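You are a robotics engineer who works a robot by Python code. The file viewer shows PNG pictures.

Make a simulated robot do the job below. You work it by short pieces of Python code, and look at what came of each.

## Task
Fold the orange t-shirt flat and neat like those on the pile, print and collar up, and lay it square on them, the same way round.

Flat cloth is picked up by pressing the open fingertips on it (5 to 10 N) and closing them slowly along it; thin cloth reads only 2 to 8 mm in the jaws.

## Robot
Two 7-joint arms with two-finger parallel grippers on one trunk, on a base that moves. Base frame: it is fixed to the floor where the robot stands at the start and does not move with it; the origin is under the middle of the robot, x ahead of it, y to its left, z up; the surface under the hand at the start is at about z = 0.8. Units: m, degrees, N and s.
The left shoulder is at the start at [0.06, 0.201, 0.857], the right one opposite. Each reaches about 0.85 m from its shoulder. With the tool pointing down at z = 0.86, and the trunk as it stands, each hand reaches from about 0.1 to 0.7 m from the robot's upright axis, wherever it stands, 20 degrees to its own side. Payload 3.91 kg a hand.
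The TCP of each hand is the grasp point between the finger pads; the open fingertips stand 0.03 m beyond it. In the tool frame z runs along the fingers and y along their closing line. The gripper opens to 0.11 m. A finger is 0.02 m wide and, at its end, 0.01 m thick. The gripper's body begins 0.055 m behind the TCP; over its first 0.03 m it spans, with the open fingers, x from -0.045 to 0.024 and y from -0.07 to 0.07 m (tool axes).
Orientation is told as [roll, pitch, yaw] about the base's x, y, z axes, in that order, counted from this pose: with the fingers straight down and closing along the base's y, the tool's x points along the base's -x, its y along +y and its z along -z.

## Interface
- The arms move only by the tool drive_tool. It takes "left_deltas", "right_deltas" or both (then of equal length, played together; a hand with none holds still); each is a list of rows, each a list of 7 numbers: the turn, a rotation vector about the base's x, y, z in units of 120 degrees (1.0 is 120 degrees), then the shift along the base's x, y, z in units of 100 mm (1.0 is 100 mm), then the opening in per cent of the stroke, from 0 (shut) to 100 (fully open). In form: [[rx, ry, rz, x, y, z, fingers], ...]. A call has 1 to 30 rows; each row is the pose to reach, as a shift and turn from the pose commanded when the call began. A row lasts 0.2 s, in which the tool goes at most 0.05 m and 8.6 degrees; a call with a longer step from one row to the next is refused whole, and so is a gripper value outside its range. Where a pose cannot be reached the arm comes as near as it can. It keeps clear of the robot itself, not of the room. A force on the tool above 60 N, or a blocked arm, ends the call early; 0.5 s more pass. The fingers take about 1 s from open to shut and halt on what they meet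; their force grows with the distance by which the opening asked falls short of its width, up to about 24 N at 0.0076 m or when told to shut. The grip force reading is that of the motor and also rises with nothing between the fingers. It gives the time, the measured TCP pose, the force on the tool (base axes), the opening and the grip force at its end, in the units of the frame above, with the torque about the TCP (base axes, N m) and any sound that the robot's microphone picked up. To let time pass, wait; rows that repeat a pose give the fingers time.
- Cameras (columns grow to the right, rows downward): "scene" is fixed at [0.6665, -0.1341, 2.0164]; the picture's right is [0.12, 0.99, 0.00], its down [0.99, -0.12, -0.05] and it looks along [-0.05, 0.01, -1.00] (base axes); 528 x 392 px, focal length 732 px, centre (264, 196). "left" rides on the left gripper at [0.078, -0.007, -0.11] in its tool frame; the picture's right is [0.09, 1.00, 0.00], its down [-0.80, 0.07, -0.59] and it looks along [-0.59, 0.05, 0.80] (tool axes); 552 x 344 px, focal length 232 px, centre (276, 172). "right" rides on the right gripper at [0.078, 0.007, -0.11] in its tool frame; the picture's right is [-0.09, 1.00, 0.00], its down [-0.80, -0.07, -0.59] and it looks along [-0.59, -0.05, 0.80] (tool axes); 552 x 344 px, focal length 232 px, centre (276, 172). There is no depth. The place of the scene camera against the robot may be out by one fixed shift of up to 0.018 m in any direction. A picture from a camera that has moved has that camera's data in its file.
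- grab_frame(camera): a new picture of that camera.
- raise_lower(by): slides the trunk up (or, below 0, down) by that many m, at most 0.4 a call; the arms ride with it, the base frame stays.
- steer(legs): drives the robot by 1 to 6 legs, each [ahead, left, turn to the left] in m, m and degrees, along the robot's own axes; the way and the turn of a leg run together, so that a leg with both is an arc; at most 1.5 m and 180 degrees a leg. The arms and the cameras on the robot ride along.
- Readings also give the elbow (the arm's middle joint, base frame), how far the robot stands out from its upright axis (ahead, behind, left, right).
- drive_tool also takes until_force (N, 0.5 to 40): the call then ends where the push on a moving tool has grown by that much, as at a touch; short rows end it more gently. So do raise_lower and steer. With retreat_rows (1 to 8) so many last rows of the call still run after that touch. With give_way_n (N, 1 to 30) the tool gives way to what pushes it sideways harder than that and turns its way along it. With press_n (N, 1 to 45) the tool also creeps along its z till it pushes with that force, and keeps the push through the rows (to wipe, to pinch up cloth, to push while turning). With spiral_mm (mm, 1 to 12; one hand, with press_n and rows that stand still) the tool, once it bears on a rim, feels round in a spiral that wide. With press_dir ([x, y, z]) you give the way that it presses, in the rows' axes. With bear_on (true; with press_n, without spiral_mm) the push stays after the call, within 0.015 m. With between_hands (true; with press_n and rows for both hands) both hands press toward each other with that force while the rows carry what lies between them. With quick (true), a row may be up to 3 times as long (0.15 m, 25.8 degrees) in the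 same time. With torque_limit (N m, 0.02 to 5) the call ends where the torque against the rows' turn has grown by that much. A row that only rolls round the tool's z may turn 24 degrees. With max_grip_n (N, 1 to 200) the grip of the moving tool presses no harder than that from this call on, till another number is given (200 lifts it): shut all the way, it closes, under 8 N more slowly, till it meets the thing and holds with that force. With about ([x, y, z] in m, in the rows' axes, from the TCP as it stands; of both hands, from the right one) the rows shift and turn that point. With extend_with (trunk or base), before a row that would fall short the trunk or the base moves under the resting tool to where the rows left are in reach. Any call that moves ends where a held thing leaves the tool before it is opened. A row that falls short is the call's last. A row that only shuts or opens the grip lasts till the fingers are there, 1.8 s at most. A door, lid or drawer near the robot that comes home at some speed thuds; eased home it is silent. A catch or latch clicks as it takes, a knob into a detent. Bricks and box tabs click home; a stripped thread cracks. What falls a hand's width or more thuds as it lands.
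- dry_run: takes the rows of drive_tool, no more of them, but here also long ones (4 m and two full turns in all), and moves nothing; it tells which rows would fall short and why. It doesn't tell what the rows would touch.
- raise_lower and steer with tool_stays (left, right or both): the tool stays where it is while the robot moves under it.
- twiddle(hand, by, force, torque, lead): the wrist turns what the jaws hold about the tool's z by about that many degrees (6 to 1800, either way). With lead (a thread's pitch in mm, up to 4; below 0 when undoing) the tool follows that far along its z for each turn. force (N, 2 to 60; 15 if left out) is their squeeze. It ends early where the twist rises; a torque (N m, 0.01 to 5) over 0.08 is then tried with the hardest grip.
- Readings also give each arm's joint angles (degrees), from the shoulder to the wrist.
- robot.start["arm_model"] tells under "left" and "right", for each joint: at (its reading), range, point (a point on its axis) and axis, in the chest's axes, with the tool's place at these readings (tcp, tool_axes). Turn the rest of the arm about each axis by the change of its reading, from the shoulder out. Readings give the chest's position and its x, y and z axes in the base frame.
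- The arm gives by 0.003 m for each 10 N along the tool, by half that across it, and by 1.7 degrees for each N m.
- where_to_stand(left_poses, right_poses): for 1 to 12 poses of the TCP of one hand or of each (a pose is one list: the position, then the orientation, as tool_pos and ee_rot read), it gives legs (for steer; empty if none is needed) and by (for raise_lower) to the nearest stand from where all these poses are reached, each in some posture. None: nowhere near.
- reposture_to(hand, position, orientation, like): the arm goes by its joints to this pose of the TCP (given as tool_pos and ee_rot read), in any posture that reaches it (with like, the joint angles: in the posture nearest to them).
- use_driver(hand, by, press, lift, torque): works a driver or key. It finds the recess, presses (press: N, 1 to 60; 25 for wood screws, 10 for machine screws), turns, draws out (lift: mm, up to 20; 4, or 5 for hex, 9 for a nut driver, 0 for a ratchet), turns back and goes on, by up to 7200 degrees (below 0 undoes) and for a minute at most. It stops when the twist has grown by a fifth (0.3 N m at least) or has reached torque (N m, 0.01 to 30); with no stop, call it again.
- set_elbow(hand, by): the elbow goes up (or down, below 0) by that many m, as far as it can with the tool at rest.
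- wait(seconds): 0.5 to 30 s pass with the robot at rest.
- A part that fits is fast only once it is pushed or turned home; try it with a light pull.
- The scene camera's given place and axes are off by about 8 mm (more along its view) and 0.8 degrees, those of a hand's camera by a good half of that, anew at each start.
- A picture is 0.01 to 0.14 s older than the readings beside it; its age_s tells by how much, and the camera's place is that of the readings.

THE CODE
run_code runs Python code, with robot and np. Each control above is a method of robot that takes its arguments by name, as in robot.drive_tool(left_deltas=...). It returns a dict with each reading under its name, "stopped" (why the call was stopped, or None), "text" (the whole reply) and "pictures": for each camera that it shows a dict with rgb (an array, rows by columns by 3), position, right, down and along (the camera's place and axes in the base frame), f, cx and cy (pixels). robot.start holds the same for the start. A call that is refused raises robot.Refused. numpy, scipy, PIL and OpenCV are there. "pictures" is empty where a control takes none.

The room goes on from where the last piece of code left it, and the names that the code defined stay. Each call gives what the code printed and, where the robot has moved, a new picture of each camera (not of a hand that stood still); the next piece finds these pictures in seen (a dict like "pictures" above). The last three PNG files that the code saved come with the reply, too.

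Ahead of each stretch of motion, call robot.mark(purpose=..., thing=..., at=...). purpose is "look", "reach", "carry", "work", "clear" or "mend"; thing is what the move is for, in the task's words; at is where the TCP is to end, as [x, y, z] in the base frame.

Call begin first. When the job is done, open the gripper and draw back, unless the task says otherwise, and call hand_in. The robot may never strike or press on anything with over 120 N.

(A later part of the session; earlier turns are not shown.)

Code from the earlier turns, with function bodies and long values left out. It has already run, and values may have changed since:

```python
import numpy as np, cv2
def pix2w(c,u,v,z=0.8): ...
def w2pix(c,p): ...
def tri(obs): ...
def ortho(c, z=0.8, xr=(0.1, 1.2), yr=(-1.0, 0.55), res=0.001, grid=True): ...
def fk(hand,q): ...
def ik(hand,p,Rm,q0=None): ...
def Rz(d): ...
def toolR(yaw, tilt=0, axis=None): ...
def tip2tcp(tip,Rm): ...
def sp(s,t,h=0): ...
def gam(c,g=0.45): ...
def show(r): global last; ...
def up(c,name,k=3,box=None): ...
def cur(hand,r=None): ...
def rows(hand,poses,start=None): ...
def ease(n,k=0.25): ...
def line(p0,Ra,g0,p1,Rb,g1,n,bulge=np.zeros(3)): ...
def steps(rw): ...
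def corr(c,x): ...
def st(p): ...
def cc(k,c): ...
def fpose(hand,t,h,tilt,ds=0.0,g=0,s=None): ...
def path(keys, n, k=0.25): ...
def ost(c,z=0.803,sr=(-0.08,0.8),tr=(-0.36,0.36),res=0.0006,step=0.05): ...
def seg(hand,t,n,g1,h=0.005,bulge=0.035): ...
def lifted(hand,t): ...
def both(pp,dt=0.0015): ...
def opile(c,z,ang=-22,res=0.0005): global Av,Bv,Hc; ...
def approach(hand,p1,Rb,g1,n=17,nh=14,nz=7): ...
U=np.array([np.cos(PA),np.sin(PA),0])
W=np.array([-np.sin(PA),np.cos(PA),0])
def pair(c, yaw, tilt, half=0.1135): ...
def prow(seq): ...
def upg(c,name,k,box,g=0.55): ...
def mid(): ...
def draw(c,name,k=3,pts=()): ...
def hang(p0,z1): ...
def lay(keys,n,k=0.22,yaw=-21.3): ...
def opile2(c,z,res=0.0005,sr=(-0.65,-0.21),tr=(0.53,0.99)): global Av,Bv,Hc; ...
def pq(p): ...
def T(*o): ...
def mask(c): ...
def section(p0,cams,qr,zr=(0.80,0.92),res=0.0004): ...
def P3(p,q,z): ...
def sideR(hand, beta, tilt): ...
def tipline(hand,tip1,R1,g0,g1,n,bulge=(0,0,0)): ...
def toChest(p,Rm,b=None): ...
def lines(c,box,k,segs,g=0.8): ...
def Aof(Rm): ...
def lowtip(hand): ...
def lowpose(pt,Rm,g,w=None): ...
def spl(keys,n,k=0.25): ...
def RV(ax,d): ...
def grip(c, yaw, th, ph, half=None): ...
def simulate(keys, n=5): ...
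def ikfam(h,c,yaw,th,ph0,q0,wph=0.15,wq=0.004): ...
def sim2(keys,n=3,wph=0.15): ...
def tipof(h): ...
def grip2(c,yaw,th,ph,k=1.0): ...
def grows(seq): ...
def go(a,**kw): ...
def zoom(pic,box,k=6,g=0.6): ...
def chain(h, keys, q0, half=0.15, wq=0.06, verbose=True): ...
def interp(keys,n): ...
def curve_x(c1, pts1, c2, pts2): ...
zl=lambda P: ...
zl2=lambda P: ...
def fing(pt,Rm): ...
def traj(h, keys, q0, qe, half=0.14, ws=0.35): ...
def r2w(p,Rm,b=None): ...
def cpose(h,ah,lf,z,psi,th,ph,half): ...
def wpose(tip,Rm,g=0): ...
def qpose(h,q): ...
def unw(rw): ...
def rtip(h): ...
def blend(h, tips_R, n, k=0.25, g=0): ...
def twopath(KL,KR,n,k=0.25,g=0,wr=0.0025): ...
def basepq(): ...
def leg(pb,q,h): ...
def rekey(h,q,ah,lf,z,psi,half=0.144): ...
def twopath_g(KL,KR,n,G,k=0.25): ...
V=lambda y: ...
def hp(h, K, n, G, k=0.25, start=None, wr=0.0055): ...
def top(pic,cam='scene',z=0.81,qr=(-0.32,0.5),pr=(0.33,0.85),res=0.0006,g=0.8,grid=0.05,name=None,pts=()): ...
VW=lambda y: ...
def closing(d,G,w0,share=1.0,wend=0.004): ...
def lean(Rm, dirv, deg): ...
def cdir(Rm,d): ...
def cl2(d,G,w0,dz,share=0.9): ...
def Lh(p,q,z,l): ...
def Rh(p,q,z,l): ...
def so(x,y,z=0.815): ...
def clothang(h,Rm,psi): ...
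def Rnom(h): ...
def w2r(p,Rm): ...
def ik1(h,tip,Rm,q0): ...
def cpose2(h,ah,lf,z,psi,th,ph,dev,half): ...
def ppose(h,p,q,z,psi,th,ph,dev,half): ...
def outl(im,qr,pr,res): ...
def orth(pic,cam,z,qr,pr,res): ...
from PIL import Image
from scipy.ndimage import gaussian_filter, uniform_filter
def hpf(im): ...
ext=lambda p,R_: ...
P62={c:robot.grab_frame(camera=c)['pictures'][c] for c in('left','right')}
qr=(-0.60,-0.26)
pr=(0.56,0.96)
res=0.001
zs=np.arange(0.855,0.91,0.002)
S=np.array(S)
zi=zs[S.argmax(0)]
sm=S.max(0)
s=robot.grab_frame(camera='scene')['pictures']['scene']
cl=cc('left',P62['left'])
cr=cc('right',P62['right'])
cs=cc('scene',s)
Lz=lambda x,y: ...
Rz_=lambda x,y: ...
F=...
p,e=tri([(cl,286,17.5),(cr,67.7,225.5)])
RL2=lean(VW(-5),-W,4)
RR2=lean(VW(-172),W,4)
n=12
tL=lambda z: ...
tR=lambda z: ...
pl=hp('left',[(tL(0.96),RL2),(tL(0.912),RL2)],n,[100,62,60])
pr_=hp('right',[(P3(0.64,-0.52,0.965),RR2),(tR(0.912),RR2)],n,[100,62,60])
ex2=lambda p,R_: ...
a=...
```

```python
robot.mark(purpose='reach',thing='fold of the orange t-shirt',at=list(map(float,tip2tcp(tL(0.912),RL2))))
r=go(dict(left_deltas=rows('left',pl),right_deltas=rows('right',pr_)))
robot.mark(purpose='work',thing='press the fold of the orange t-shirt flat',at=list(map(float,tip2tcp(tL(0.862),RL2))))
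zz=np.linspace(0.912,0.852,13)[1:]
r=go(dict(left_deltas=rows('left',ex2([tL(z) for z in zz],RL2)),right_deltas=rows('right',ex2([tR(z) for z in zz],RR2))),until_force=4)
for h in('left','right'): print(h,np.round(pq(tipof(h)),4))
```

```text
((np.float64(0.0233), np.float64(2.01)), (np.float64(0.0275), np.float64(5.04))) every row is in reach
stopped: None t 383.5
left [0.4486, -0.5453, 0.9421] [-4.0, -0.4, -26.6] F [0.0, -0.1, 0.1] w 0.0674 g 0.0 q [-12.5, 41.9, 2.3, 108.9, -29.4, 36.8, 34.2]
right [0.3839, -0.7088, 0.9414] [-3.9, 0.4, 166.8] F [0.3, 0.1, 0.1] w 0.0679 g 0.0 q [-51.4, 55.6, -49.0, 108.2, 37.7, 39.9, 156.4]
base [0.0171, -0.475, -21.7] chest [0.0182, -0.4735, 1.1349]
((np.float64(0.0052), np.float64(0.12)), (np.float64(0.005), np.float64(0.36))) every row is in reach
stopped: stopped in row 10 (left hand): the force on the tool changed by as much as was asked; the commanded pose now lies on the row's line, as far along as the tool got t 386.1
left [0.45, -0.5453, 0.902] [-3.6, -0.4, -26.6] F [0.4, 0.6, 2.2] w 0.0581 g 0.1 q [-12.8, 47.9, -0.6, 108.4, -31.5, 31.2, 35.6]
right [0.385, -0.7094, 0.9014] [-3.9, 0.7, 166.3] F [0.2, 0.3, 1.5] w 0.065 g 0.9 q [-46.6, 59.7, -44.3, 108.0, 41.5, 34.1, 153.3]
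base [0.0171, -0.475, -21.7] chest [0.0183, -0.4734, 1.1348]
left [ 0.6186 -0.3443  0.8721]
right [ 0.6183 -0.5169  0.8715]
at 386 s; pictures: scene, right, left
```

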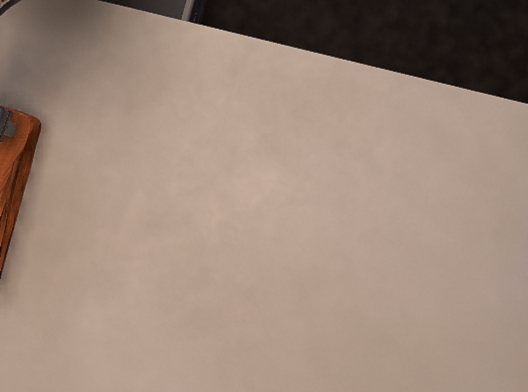

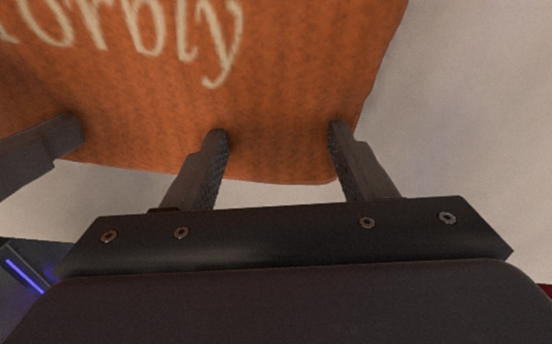

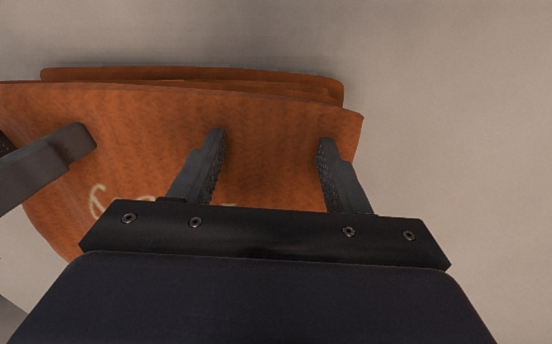

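```python
fL=(P3(0.64,-0.29,1.12),VW(-15));fR=(P3(0.74,-0.58,1.10),lean(VW(-165),U,25))
robot.mark(purpose='clear',thing='orange t-shirt',at=list(map(float,tip2tcp(*fL))))
n=13
pl=hp('left',[(tL(0.90),RL2),(tL(0.95),RL2),fL],n,[56,56,65,100]);pr_=hp('right',[(tR(0.90),RR2),(tR(0.95),RR2),fR],n,[60,60,65,100])
r=go(dict(left_deltas=rows('left',pl),right_deltas=rows('right',pr_)))
P63={c:robot.grab_frame(camera=c)['pictures'][c] for c in('left','right','scene')}
zoom(P63['right'],(60,0,300,220),4,0.7).save('zr.png')
zoom(P63['left'],(90,0,320,215),4,0.7).rotate(180).save('zl.png')
qr=(-0.62,-0.24);pr=(0.55,0.98);res=0.0007
a=outl(top(P63['right'],'right',0.878,qr,pr,res),qr,pr,res)
b=outl(top(P63['left'],'left',0.878,qr,pr,res),qr,pr,res)
Image.fromarray(np.hstack([b,a])).save('tp.png')
```

```text
((np.float64(0.0266), np.float64(2.1)), (np.float64(0.0303), np.float64(4.94))) every row is in reach
stopped: None t 389.5
left [0.4892, -0.5047, 1.1491] [-0.4, 0.2, -36.4] F [0.1, -0.2, 0.1] w 0.1092 g 0.1 q [-11.8, 21.9, 8.3, 92.2, -22.4, 74.5, 12.6]
right [0.4643, -0.8072, 1.1276] [6.5, 24.1, 175.0] F [0.1, -0.1, -0.2] w 0.109 g 0.1 q [-60.8, 41.3, -67.6, 96.4, 25.3, 41.7, 152.7]
base [0.0171, -0.475, -21.7] chest [0.018, -0.4735, 1.1349]
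at 390 s; pictures: scene, right, left, zr.png, zl.png, tp.png
```

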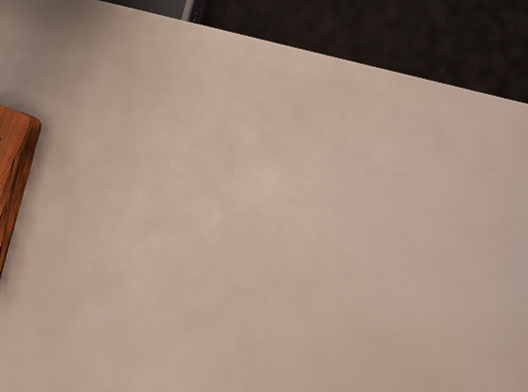

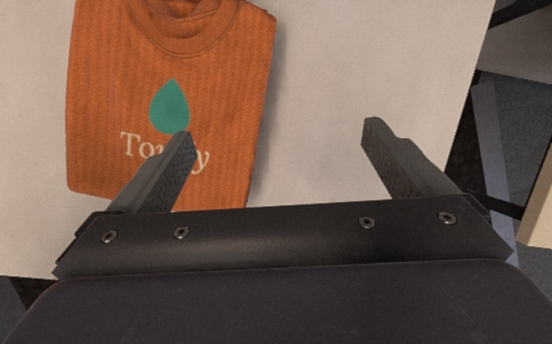

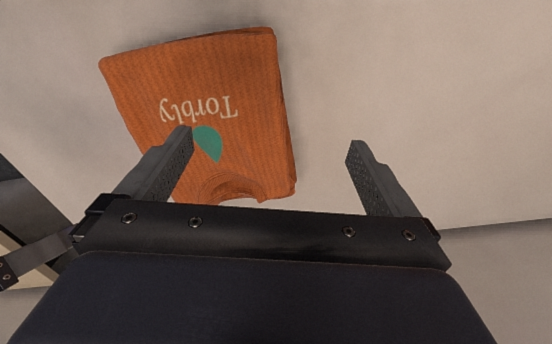

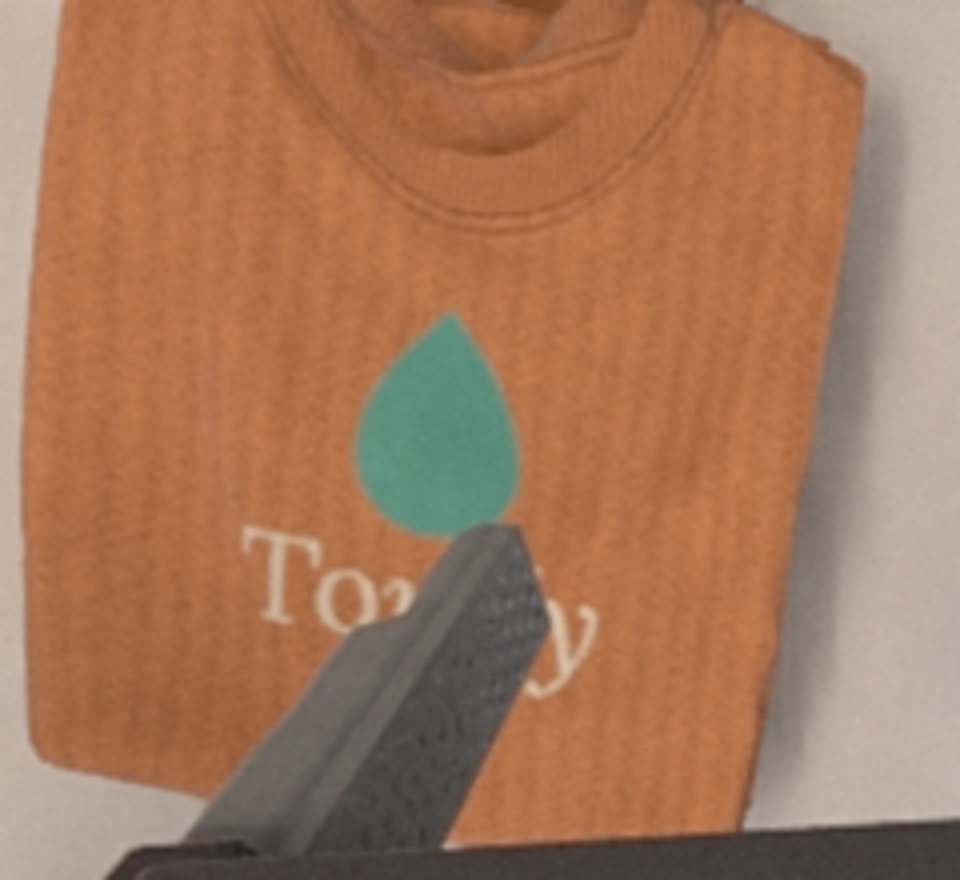

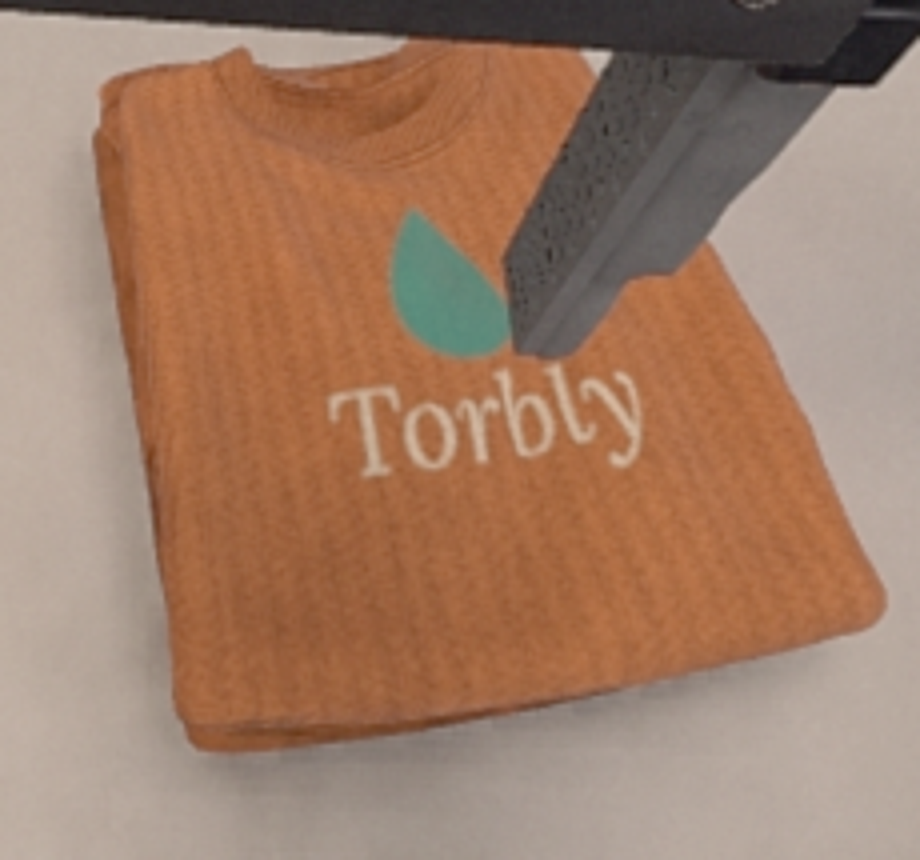

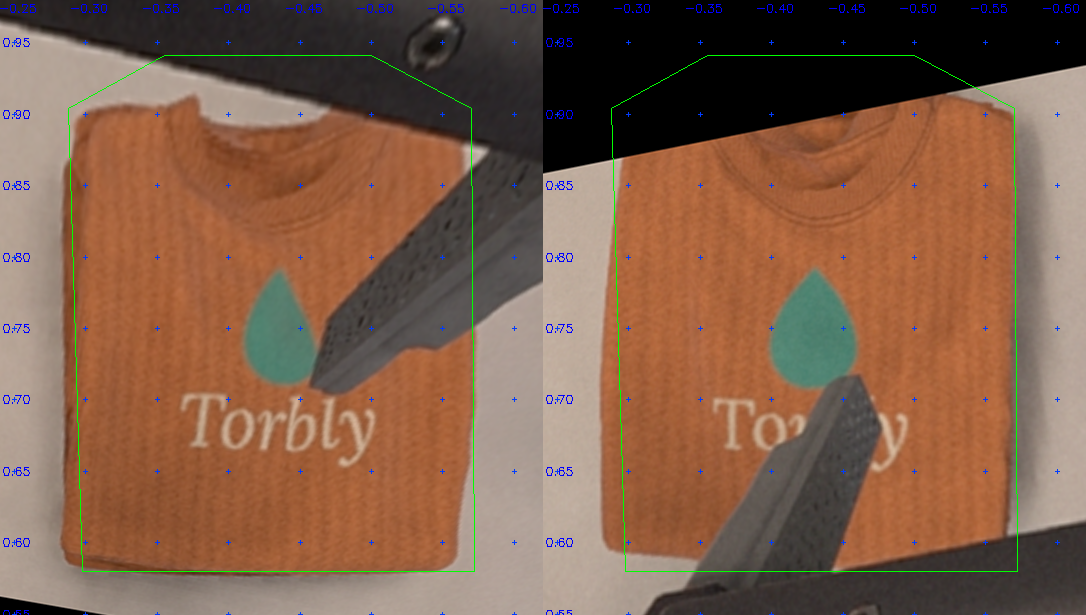

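```python
cl=cc('left',P63['left']);cr=cc('right',P63['right']);cs=cc('scene',P63['scene'])
Lz=lambda x,y:(320-x/4-0.5,215-y/4-0.5)
Rz_=lambda x,y:(60+x/4-0.5,y/4-0.5)
F={'leaf':((413,206),(451,310)),'leafbot':((463,358),(440,537)),'Ttl':((330,396),(244,530)),'Ttr':((400,385),(320,540)),'Tbot':((375,474),(272,618)),'o':((427,440),(338,605)),'y_tr':((632,370),(593,612)),'ytail':((622,464),(545,692)),'corner':((178,712),(34,752)),'neck':((385,165),(505,230))}
for k,(a,b) in F.items():
    p,e=tri([(cl,*Lz(*a)),(cr,*Rz_(*b))]);print(k,np.round(pq(p),3),e)
qr=(-0.60,-0.26);pr=(0.56,0.96);res=0.001
zs=np.arange(0.862,0.90,0.001);S=[]
for z in zs:
    a=hpf(top(P63['left'],'left',z,qr,pr,res,grid=0));b=hpf(top(P63['right'],'right',z,qr,pr,res,grid=0))
    n=gaussian_filter(a*b,10)/np.sqrt(gaussian_filter(a*a,10)*gaussian_filter(b*b,10)+1e-6);S.append(n)
S=np.array(S);zi=zs[S.argmax(0)];sm=S.max(0)
print('     ',' '.join('%5.2f'%q for q in np.arange(-0.30,-0.575,-0.02)))
for p in np.arange(0.88,0.59,-0.02):
    i=int((pr[1]-p)/res);print('%.2f '%p,' '.join(('%5.0f'%((zi[i,int((qr[1]-q)/res)]-0.8)*1000) if sm[i,int((qr[1]-q)/res)]>0.35 else '    .') for q in np.arange(-0.30,-0.575,-0.02)))
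Image.fromarray(np.hstack([np.array(zoom(s,(0,90,60,300),5,0.7)),np.array(zoom(P63['scene'],(0,90,60,300),5,0.7))])).save('zs.png')
```

```text
leaf [ 0.791 -0.433  0.885] [array([0.6, 0.6]), array([0.6, 1.1])]
leafbot [ 0.71  -0.432  0.88 ] [array([-0.4, -0.4]), array([-0.3, -0.6])]
Ttl [ 0.701 -0.366  0.889] [array([0.3, 0.3]), array([0.3, 0.4])]
Ttr [ 0.701 -0.395  0.892] [array([0.9, 0.9]), array([0.8, 1.2])]
Tbot [ 0.668 -0.375  0.885] [array([0.7, 0.7]), array([0.5, 0.8])]
o [ 0.677 -0.4    0.887] [array([0.6, 0.6]), array([0.5, 0.8])]
y_tr [ 0.69  -0.496  0.891] [array([0.6, 0.4]), array([0.3, 0.6])]
ytail [ 0.654 -0.478  0.882] [array([0.1, 0.1]), array([0.1, 0.1])]
corner [ 0.599 -0.283  0.878] [array([0.2, 0.2]), array([0.1, 0.2])]
neck [ 0.83  -0.439  0.859] [array([-0.8, -0.9]), array([-1. , -1.8])]
      -0.30 -0.32 -0.34 -0.36 -0.38 -0.40 -0.42 -0.44 -0.46 -0.48 -0.50 -0.52 -0.54 -0.56
0.88      .     .     .     .     .     .     .   100    87     .     .     .     .     .
0.86      .     .     .     .     .     .    62    62    96     .     .    62    62     .
0.84     69    74    70     .    77     .    64    64    63    95    92     .     .     .
0.82     72    76    73     .    79    78     .    65    62    94     .     .     .     .
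0.80     75    76    74    73     .    82    82     .    78    78     .     .     .     .
0.78     77    76    90    75     .    86     .    79    78     .     .     .     .     .
0.76     80     .     .    76    90    91    93    78     .    66     .     .     .     .
0.74     82     .     .    76    92    92    92     .     .     .     .     .     .     .
0.72     83     .   100     .    90    90    90     .     .     .     .     .     .    70
0.70     84     .    85    89    90    89    87     .     .     .    87    84    67     .
0.68     83     .    82    89    89    88    87     .     .    87    87    85    67    68
0.66     83    67    82    85    86    86    68     .     .    88    88    82    67    68
0.64     83    67    99    82    82     .     .     .     .    86    86    81    65    70
0.62     82    68    67     .     .     .     .     .     .    69    68    66    65    70
0.60     63    62     .     .     .     .     .     .     .    68    67     .     .     .
at 390 s; pictures: zs.png
```

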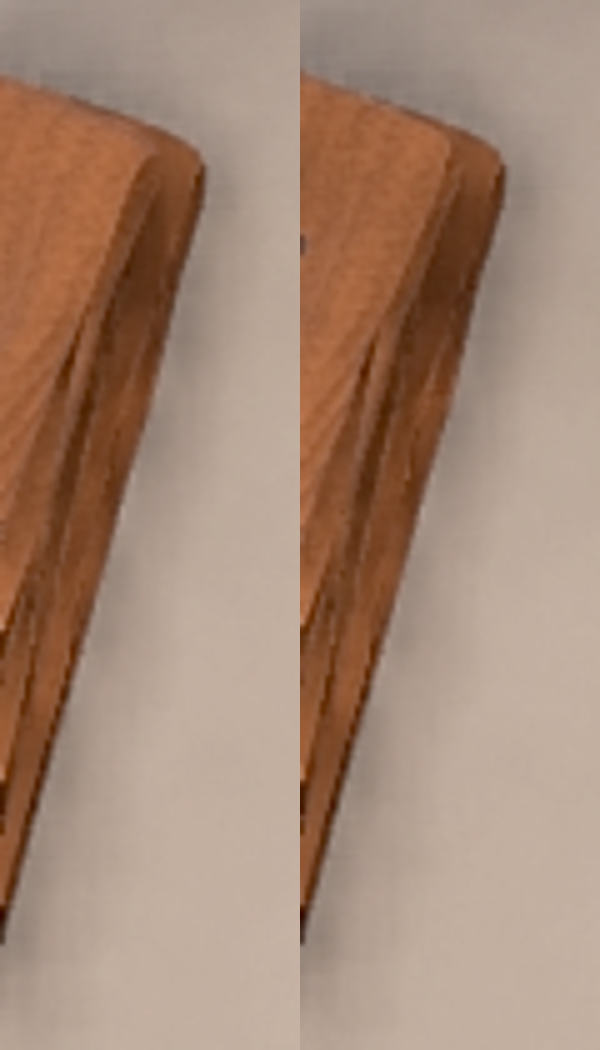

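```python
RL3=lean(VW(-10),-W,1);RR3=lean(VW(-170),W,1)
mL=lambda z:P3(0.732,-0.354,z);mR=lambda z:P3(0.712,-0.519,z)
n=11
pl=hp('left',[(P3(0.728,-0.351,0.96),RL3),(mL(0.91),RL3)],n,[100,52,52]);pr_=hp('right',[(P3(0.713,-0.522,0.96),RR3),(mR(0.91),RR3)],n,[100,52,52])
ex3=lambda p,R_:[(tip2tcp(x,R_),R_,52.) for x in p]
a=dict(left_deltas=rows('left',pl+ex3([mL(0.89),mL(0.86)],RL3)),right_deltas=rows('right',pr_+ex3([mR(0.89),mR(0.86)],RR3)))
t=robot.dry_run(**a)['text'];print(t)
if 'every row' in t:
    robot.mark(purpose='reach',thing='middle of the orange t-shirt',at=list(map(float,tip2tcp(mL(0.91),RL3))))
    r=go(dict(left_deltas=rows('left',pl),right_deltas=rows('right',pr_)))
    robot.mark(purpose='work',thing='press the orange t-shirt flat',at=list(map(float,tip2tcp(mL(0.868),RL3))))
    zz=np.linspace(0.91,0.856,13)[1:]
    r=go(dict(left_deltas=rows('left',ex3([mL(z) for z in zz],RL3)),right_deltas=rows('right',ex3([mR(z) for z in zz],RR3))),until_force=5)
    for h in('left','right'): print(h,np.round(pq(tipof(h)),4))
```

```text
every row is in reach
((np.float64(0.0297), np.float64(1.08)), (np.float64(0.027), np.float64(5.5))) every row is in reach
stopped: None t 392.3
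left [0.5509, -0.5974, 0.9404] [-0.7, -0.4, -31.7] F [0.1, -0.2, 0.2] w 0.0581 g 0.0 q [-10.8, 54.9, 4.2, 81.2, -28.8, 51.9, 22.8]
right [0.4715, -0.7436, 0.9394] [-0.6, 0.3, 168.5] F [0.0, -0.1, 0.2] w 0.0588 g 0.1 q [-44.7, 65.8, -51.6, 86.4, 35.3, 51.2, 159.7]
base [0.0171, -0.475, -21.7] chest [0.0187, -0.4737, 1.1355]
((np.float64(0.0049), np.float64(0.42)), (np.float64(0.0045), np.float64(0.41))) every row is in reach
stopped: stopped in row 11 (left hand): the force on the tool changed by as much as was asked; the commanded pose now lies on the row's line, as far along as the tool got t 395.0
left [0.5517, -0.5969, 0.9007] [-1.1, -0.1, -31.2] F [0.1, -0.3, 3.3] w 0.0571 g 0.1 q [-9.7, 59.4, 3.0, 80.7, -29.2, 47.7, 23.1]
right [0.4726, -0.7439, 0.9004] [-1.1, 0.1, 168.5] F [0.5, 0.0, 2.3] w 0.0559 g 0.0 q [-41.5, 69.5, -48.6, 85.7, 37.5, 47.4, 158.1]
base [0.0171, -0.475, -21.7] chest [0.0184, -0.4737, 1.1355]
left [ 0.732  -0.3537  0.8707]
right [ 0.7123 -0.5184  0.8704]
at 395 s; pictures: scene, right, left
```

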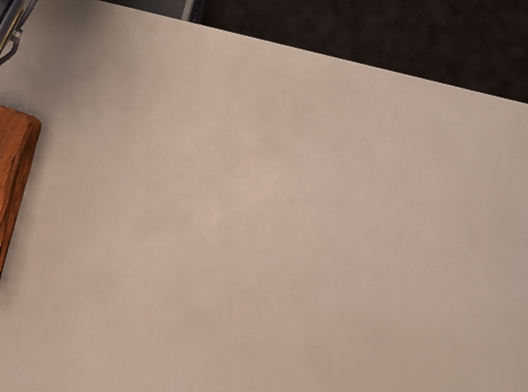

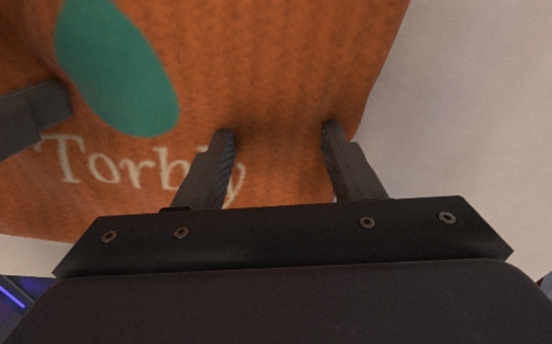

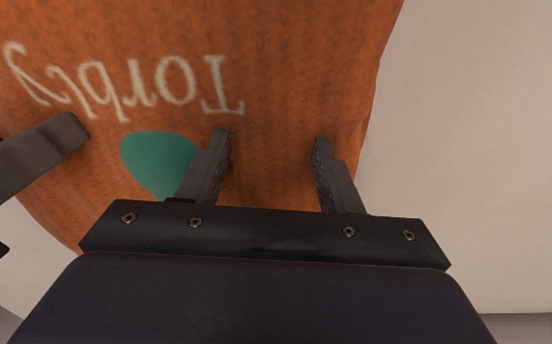

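```python
fL=(P3(0.66,-0.31,1.12),VW(-15));fR=(P3(0.78,-0.56,1.10),lean(VW(-165),U,25))
robot.mark(purpose='clear',thing='orange t-shirt',at=list(map(float,tip2tcp(*fL))))
n=13
pl=hp('left',[(mL(0.90),RL3),(P3(0.73,-0.352,0.95),RL3),fL],n,[52,52,62,100]);pr_=hp('right',[(mR(0.90),RR3),(P3(0.714,-0.521,0.95),RR3),fR],n,[52,52,62,100])
r=go(dict(left_deltas=rows('left',pl),right_deltas=rows('right',pr_)))
P64={c:robot.grab_frame(camera=c)['pictures'][c] for c in('left','right','scene')}
zoom(P64['right'],(60,0,300,220),4,0.7).save('zr.png')
zoom(P64['left'],(90,0,320,215),4,0.7).rotate(180).save('zl.png')
qr=(-0.62,-0.24);pr=(0.55,0.98);res=0.0007
a=outl(top(P64['right'],'right',0.878,qr,pr,res),qr,pr,res)
b=outl(top(P64['left'],'left',0.878,qr,pr,res),qr,pr,res)
Image.fromarray(np.hstack([b,a])).save('tp.png')
qr=(-0.60,-0.26);pr=(0.56,0.96);res=0.001
zs=np.arange(0.868,0.90,0.001);S=[]
for z in zs:
    a=hpf(top(P64['left'],'left',z,qr,pr,res,grid=0));b=hpf(top(P64['right'],'right',z,qr,pr,res,grid=0))
    n=gaussian_filter(a*b,10)/np.sqrt(gaussian_filter(a*a,10)*gaussian_filter(b*b,10)+1e-6);S.append(n)
S=np.array(S);zi=zs[S.argmax(0)];sm=S.max(0)
print('     ',' '.join('%5.2f'%q for q in np.arange(-0.30,-0.575,-0.02)))
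for p in np.arange(0.88,0.59,-0.02):
    i=int((pr[1]-p)/res);print('%.2f '%p,' '.join(('%5.0f'%((zi[i,int((qr[1]-q)/res)]-0.8)*1000) if sm[i,int((qr[1]-q)/res)]>0.35 else '    .') for q in np.arange(-0.30,-0.575,-0.02)))
```

```text
((np.float64(0.0275), np.float64(1.0)), (np.float64(0.0294), np.float64(4.88))) every row is in reach
stopped: None t 398.6
left [0.5007, -0.531, 1.1496] [0.0, -0.1, -36.3] F [0.1, -0.2, 0.1] w 0.109 g 0.0 q [-14.1, 26.2, 8.0, 87.3, -23.0, 75.5, 14.4]
right [0.5088, -0.803, 1.1266] [7.0, 24.1, 174.8] F [0.2, -0.1, 0.2] w 0.1085 g 0.0 q [-55.5, 47.0, -63.8, 87.0, 26.7, 44.7, 155.6]
base [0.0171, -0.475, -21.7] chest [0.0182, -0.4735, 1.1355]
      -0.30 -0.32 -0.34 -0.36 -0.38 -0.40 -0.42 -0.44 -0.46 -0.48 -0.50 -0.52 -0.54 -0.56
0.88     76     .     .     .     .     .     .    96     .     .     .     .    96     .
0.86     68    70    68    78    75     .     .    68    70    84    92    77     .     .
0.84     70    73    70     .    77     .     .    68    68    80    95     .     .     .
0.82     73    74    72     .    79    78     .     .     .    79     .     .     .     .
0.80     75    74    73    72     .    80    81    81    79    96     .     .     .     .
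0.78     76    72    89    91     .     .     .    81    79    78     .     .     .     .
0.76     78     .    88    91    86     .    95    82    82     .     .     .     .     .
0.74     80    84    86    70    85     .     .    84    84     .     .     .    83     .
0.72     83    85   100    87     .     .     .     .     .     .     .    83    81   100
0.70     86     .   100    88     .     .     .     .    81    83    83    81   100   100
0.68     87     .    82     .     .     .     .     .    82    85    84    81     .     .
0.66     90     .    81     .     .     .     .    78    84    86    85     .     .     .
0.64     90     .     .     .     .     .     .     .     .     .     .     .     .     .
0.62     88     .     .     .     .     .     .     .     .     .     .     .     .     .
0.60      .     .     .     .     .     .     .     .     .     .     .     .     .     .
at 399 s; pictures: scene, right, left, zr.png, zl.png, tp.png
```

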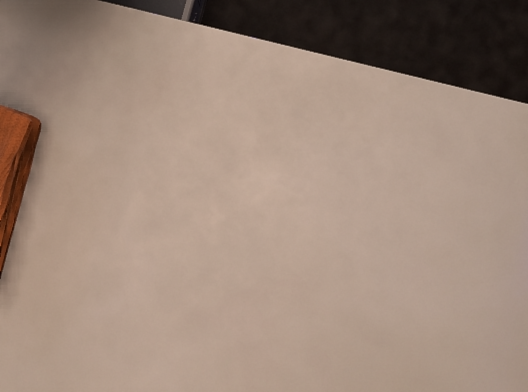

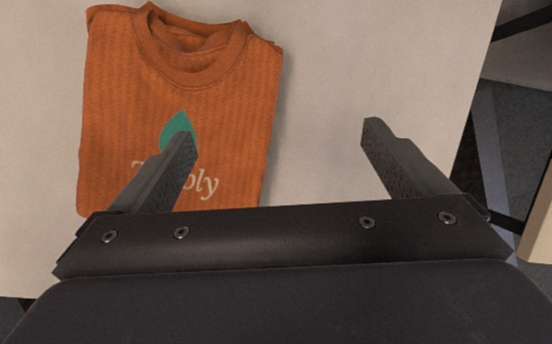

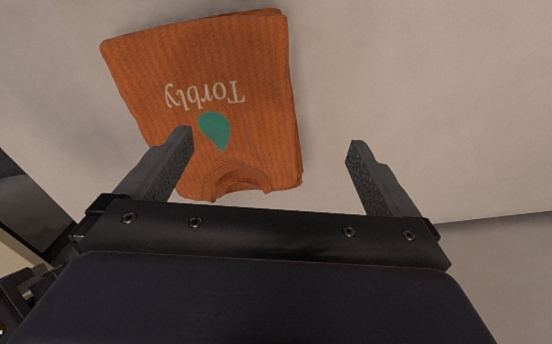

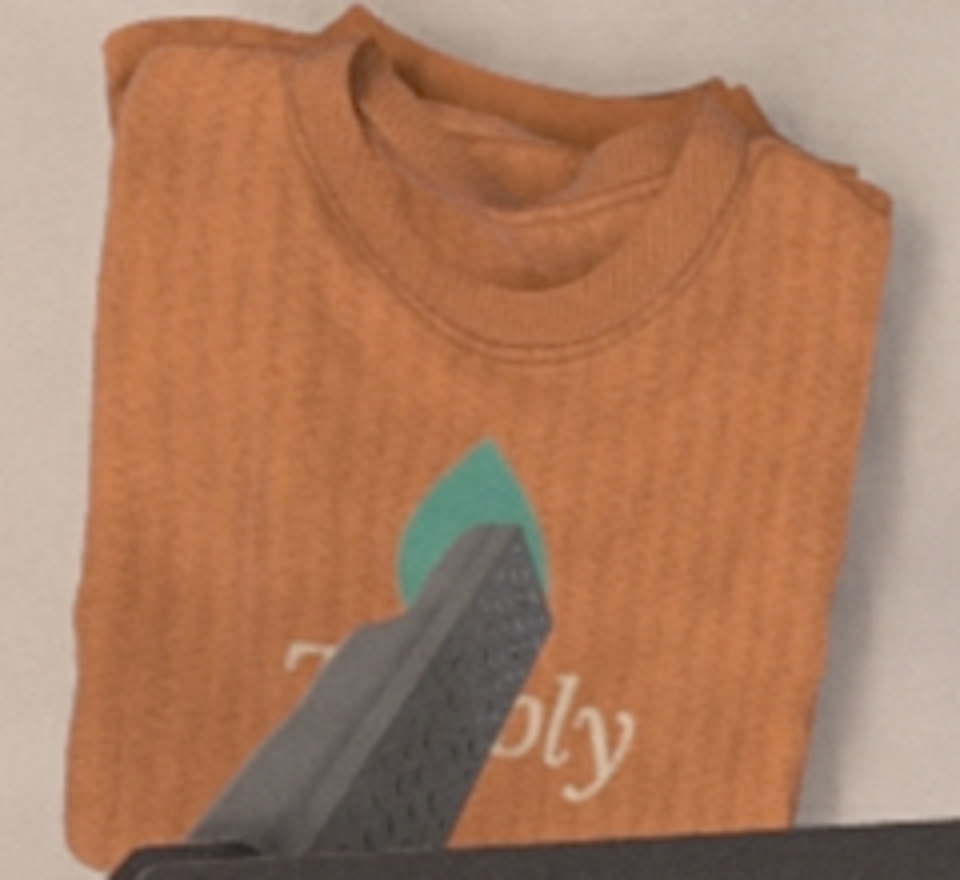

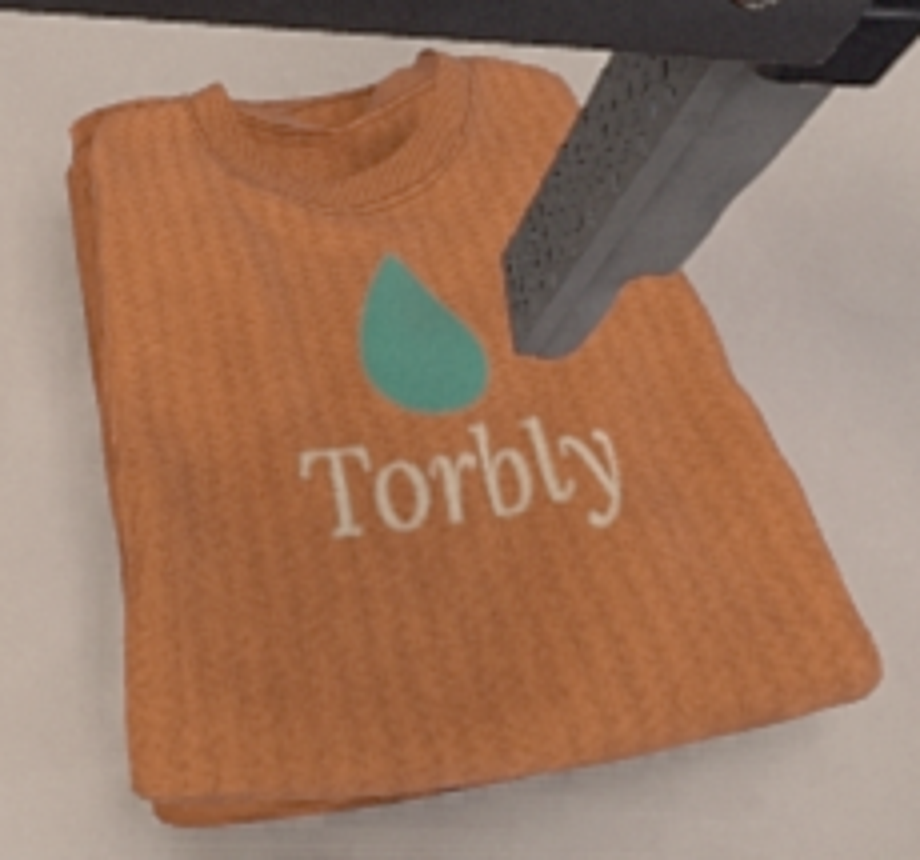

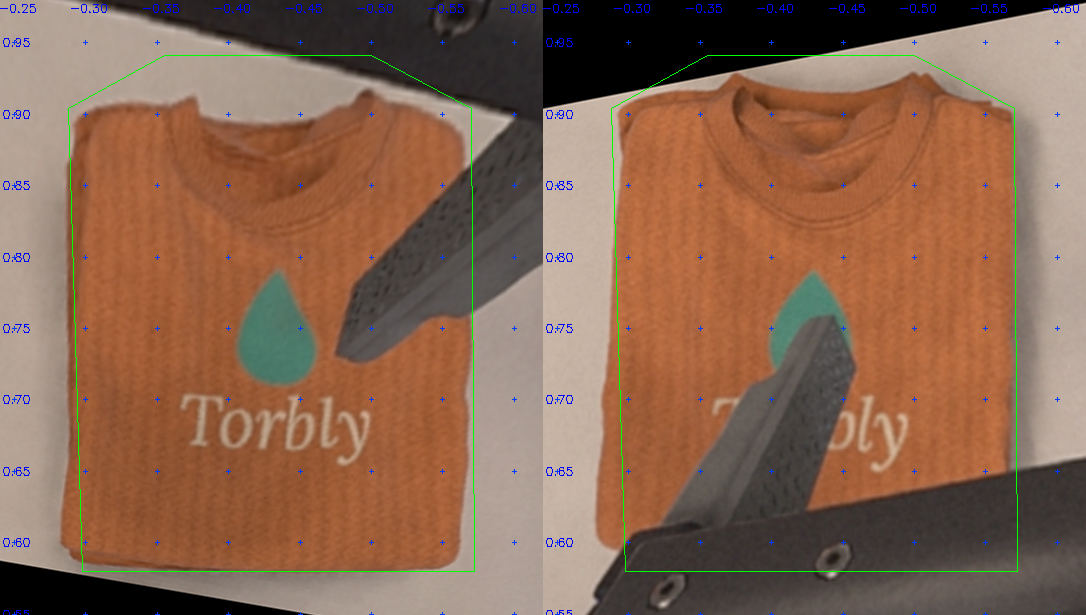

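Request:
hand_in()

```text
Handed in.
```

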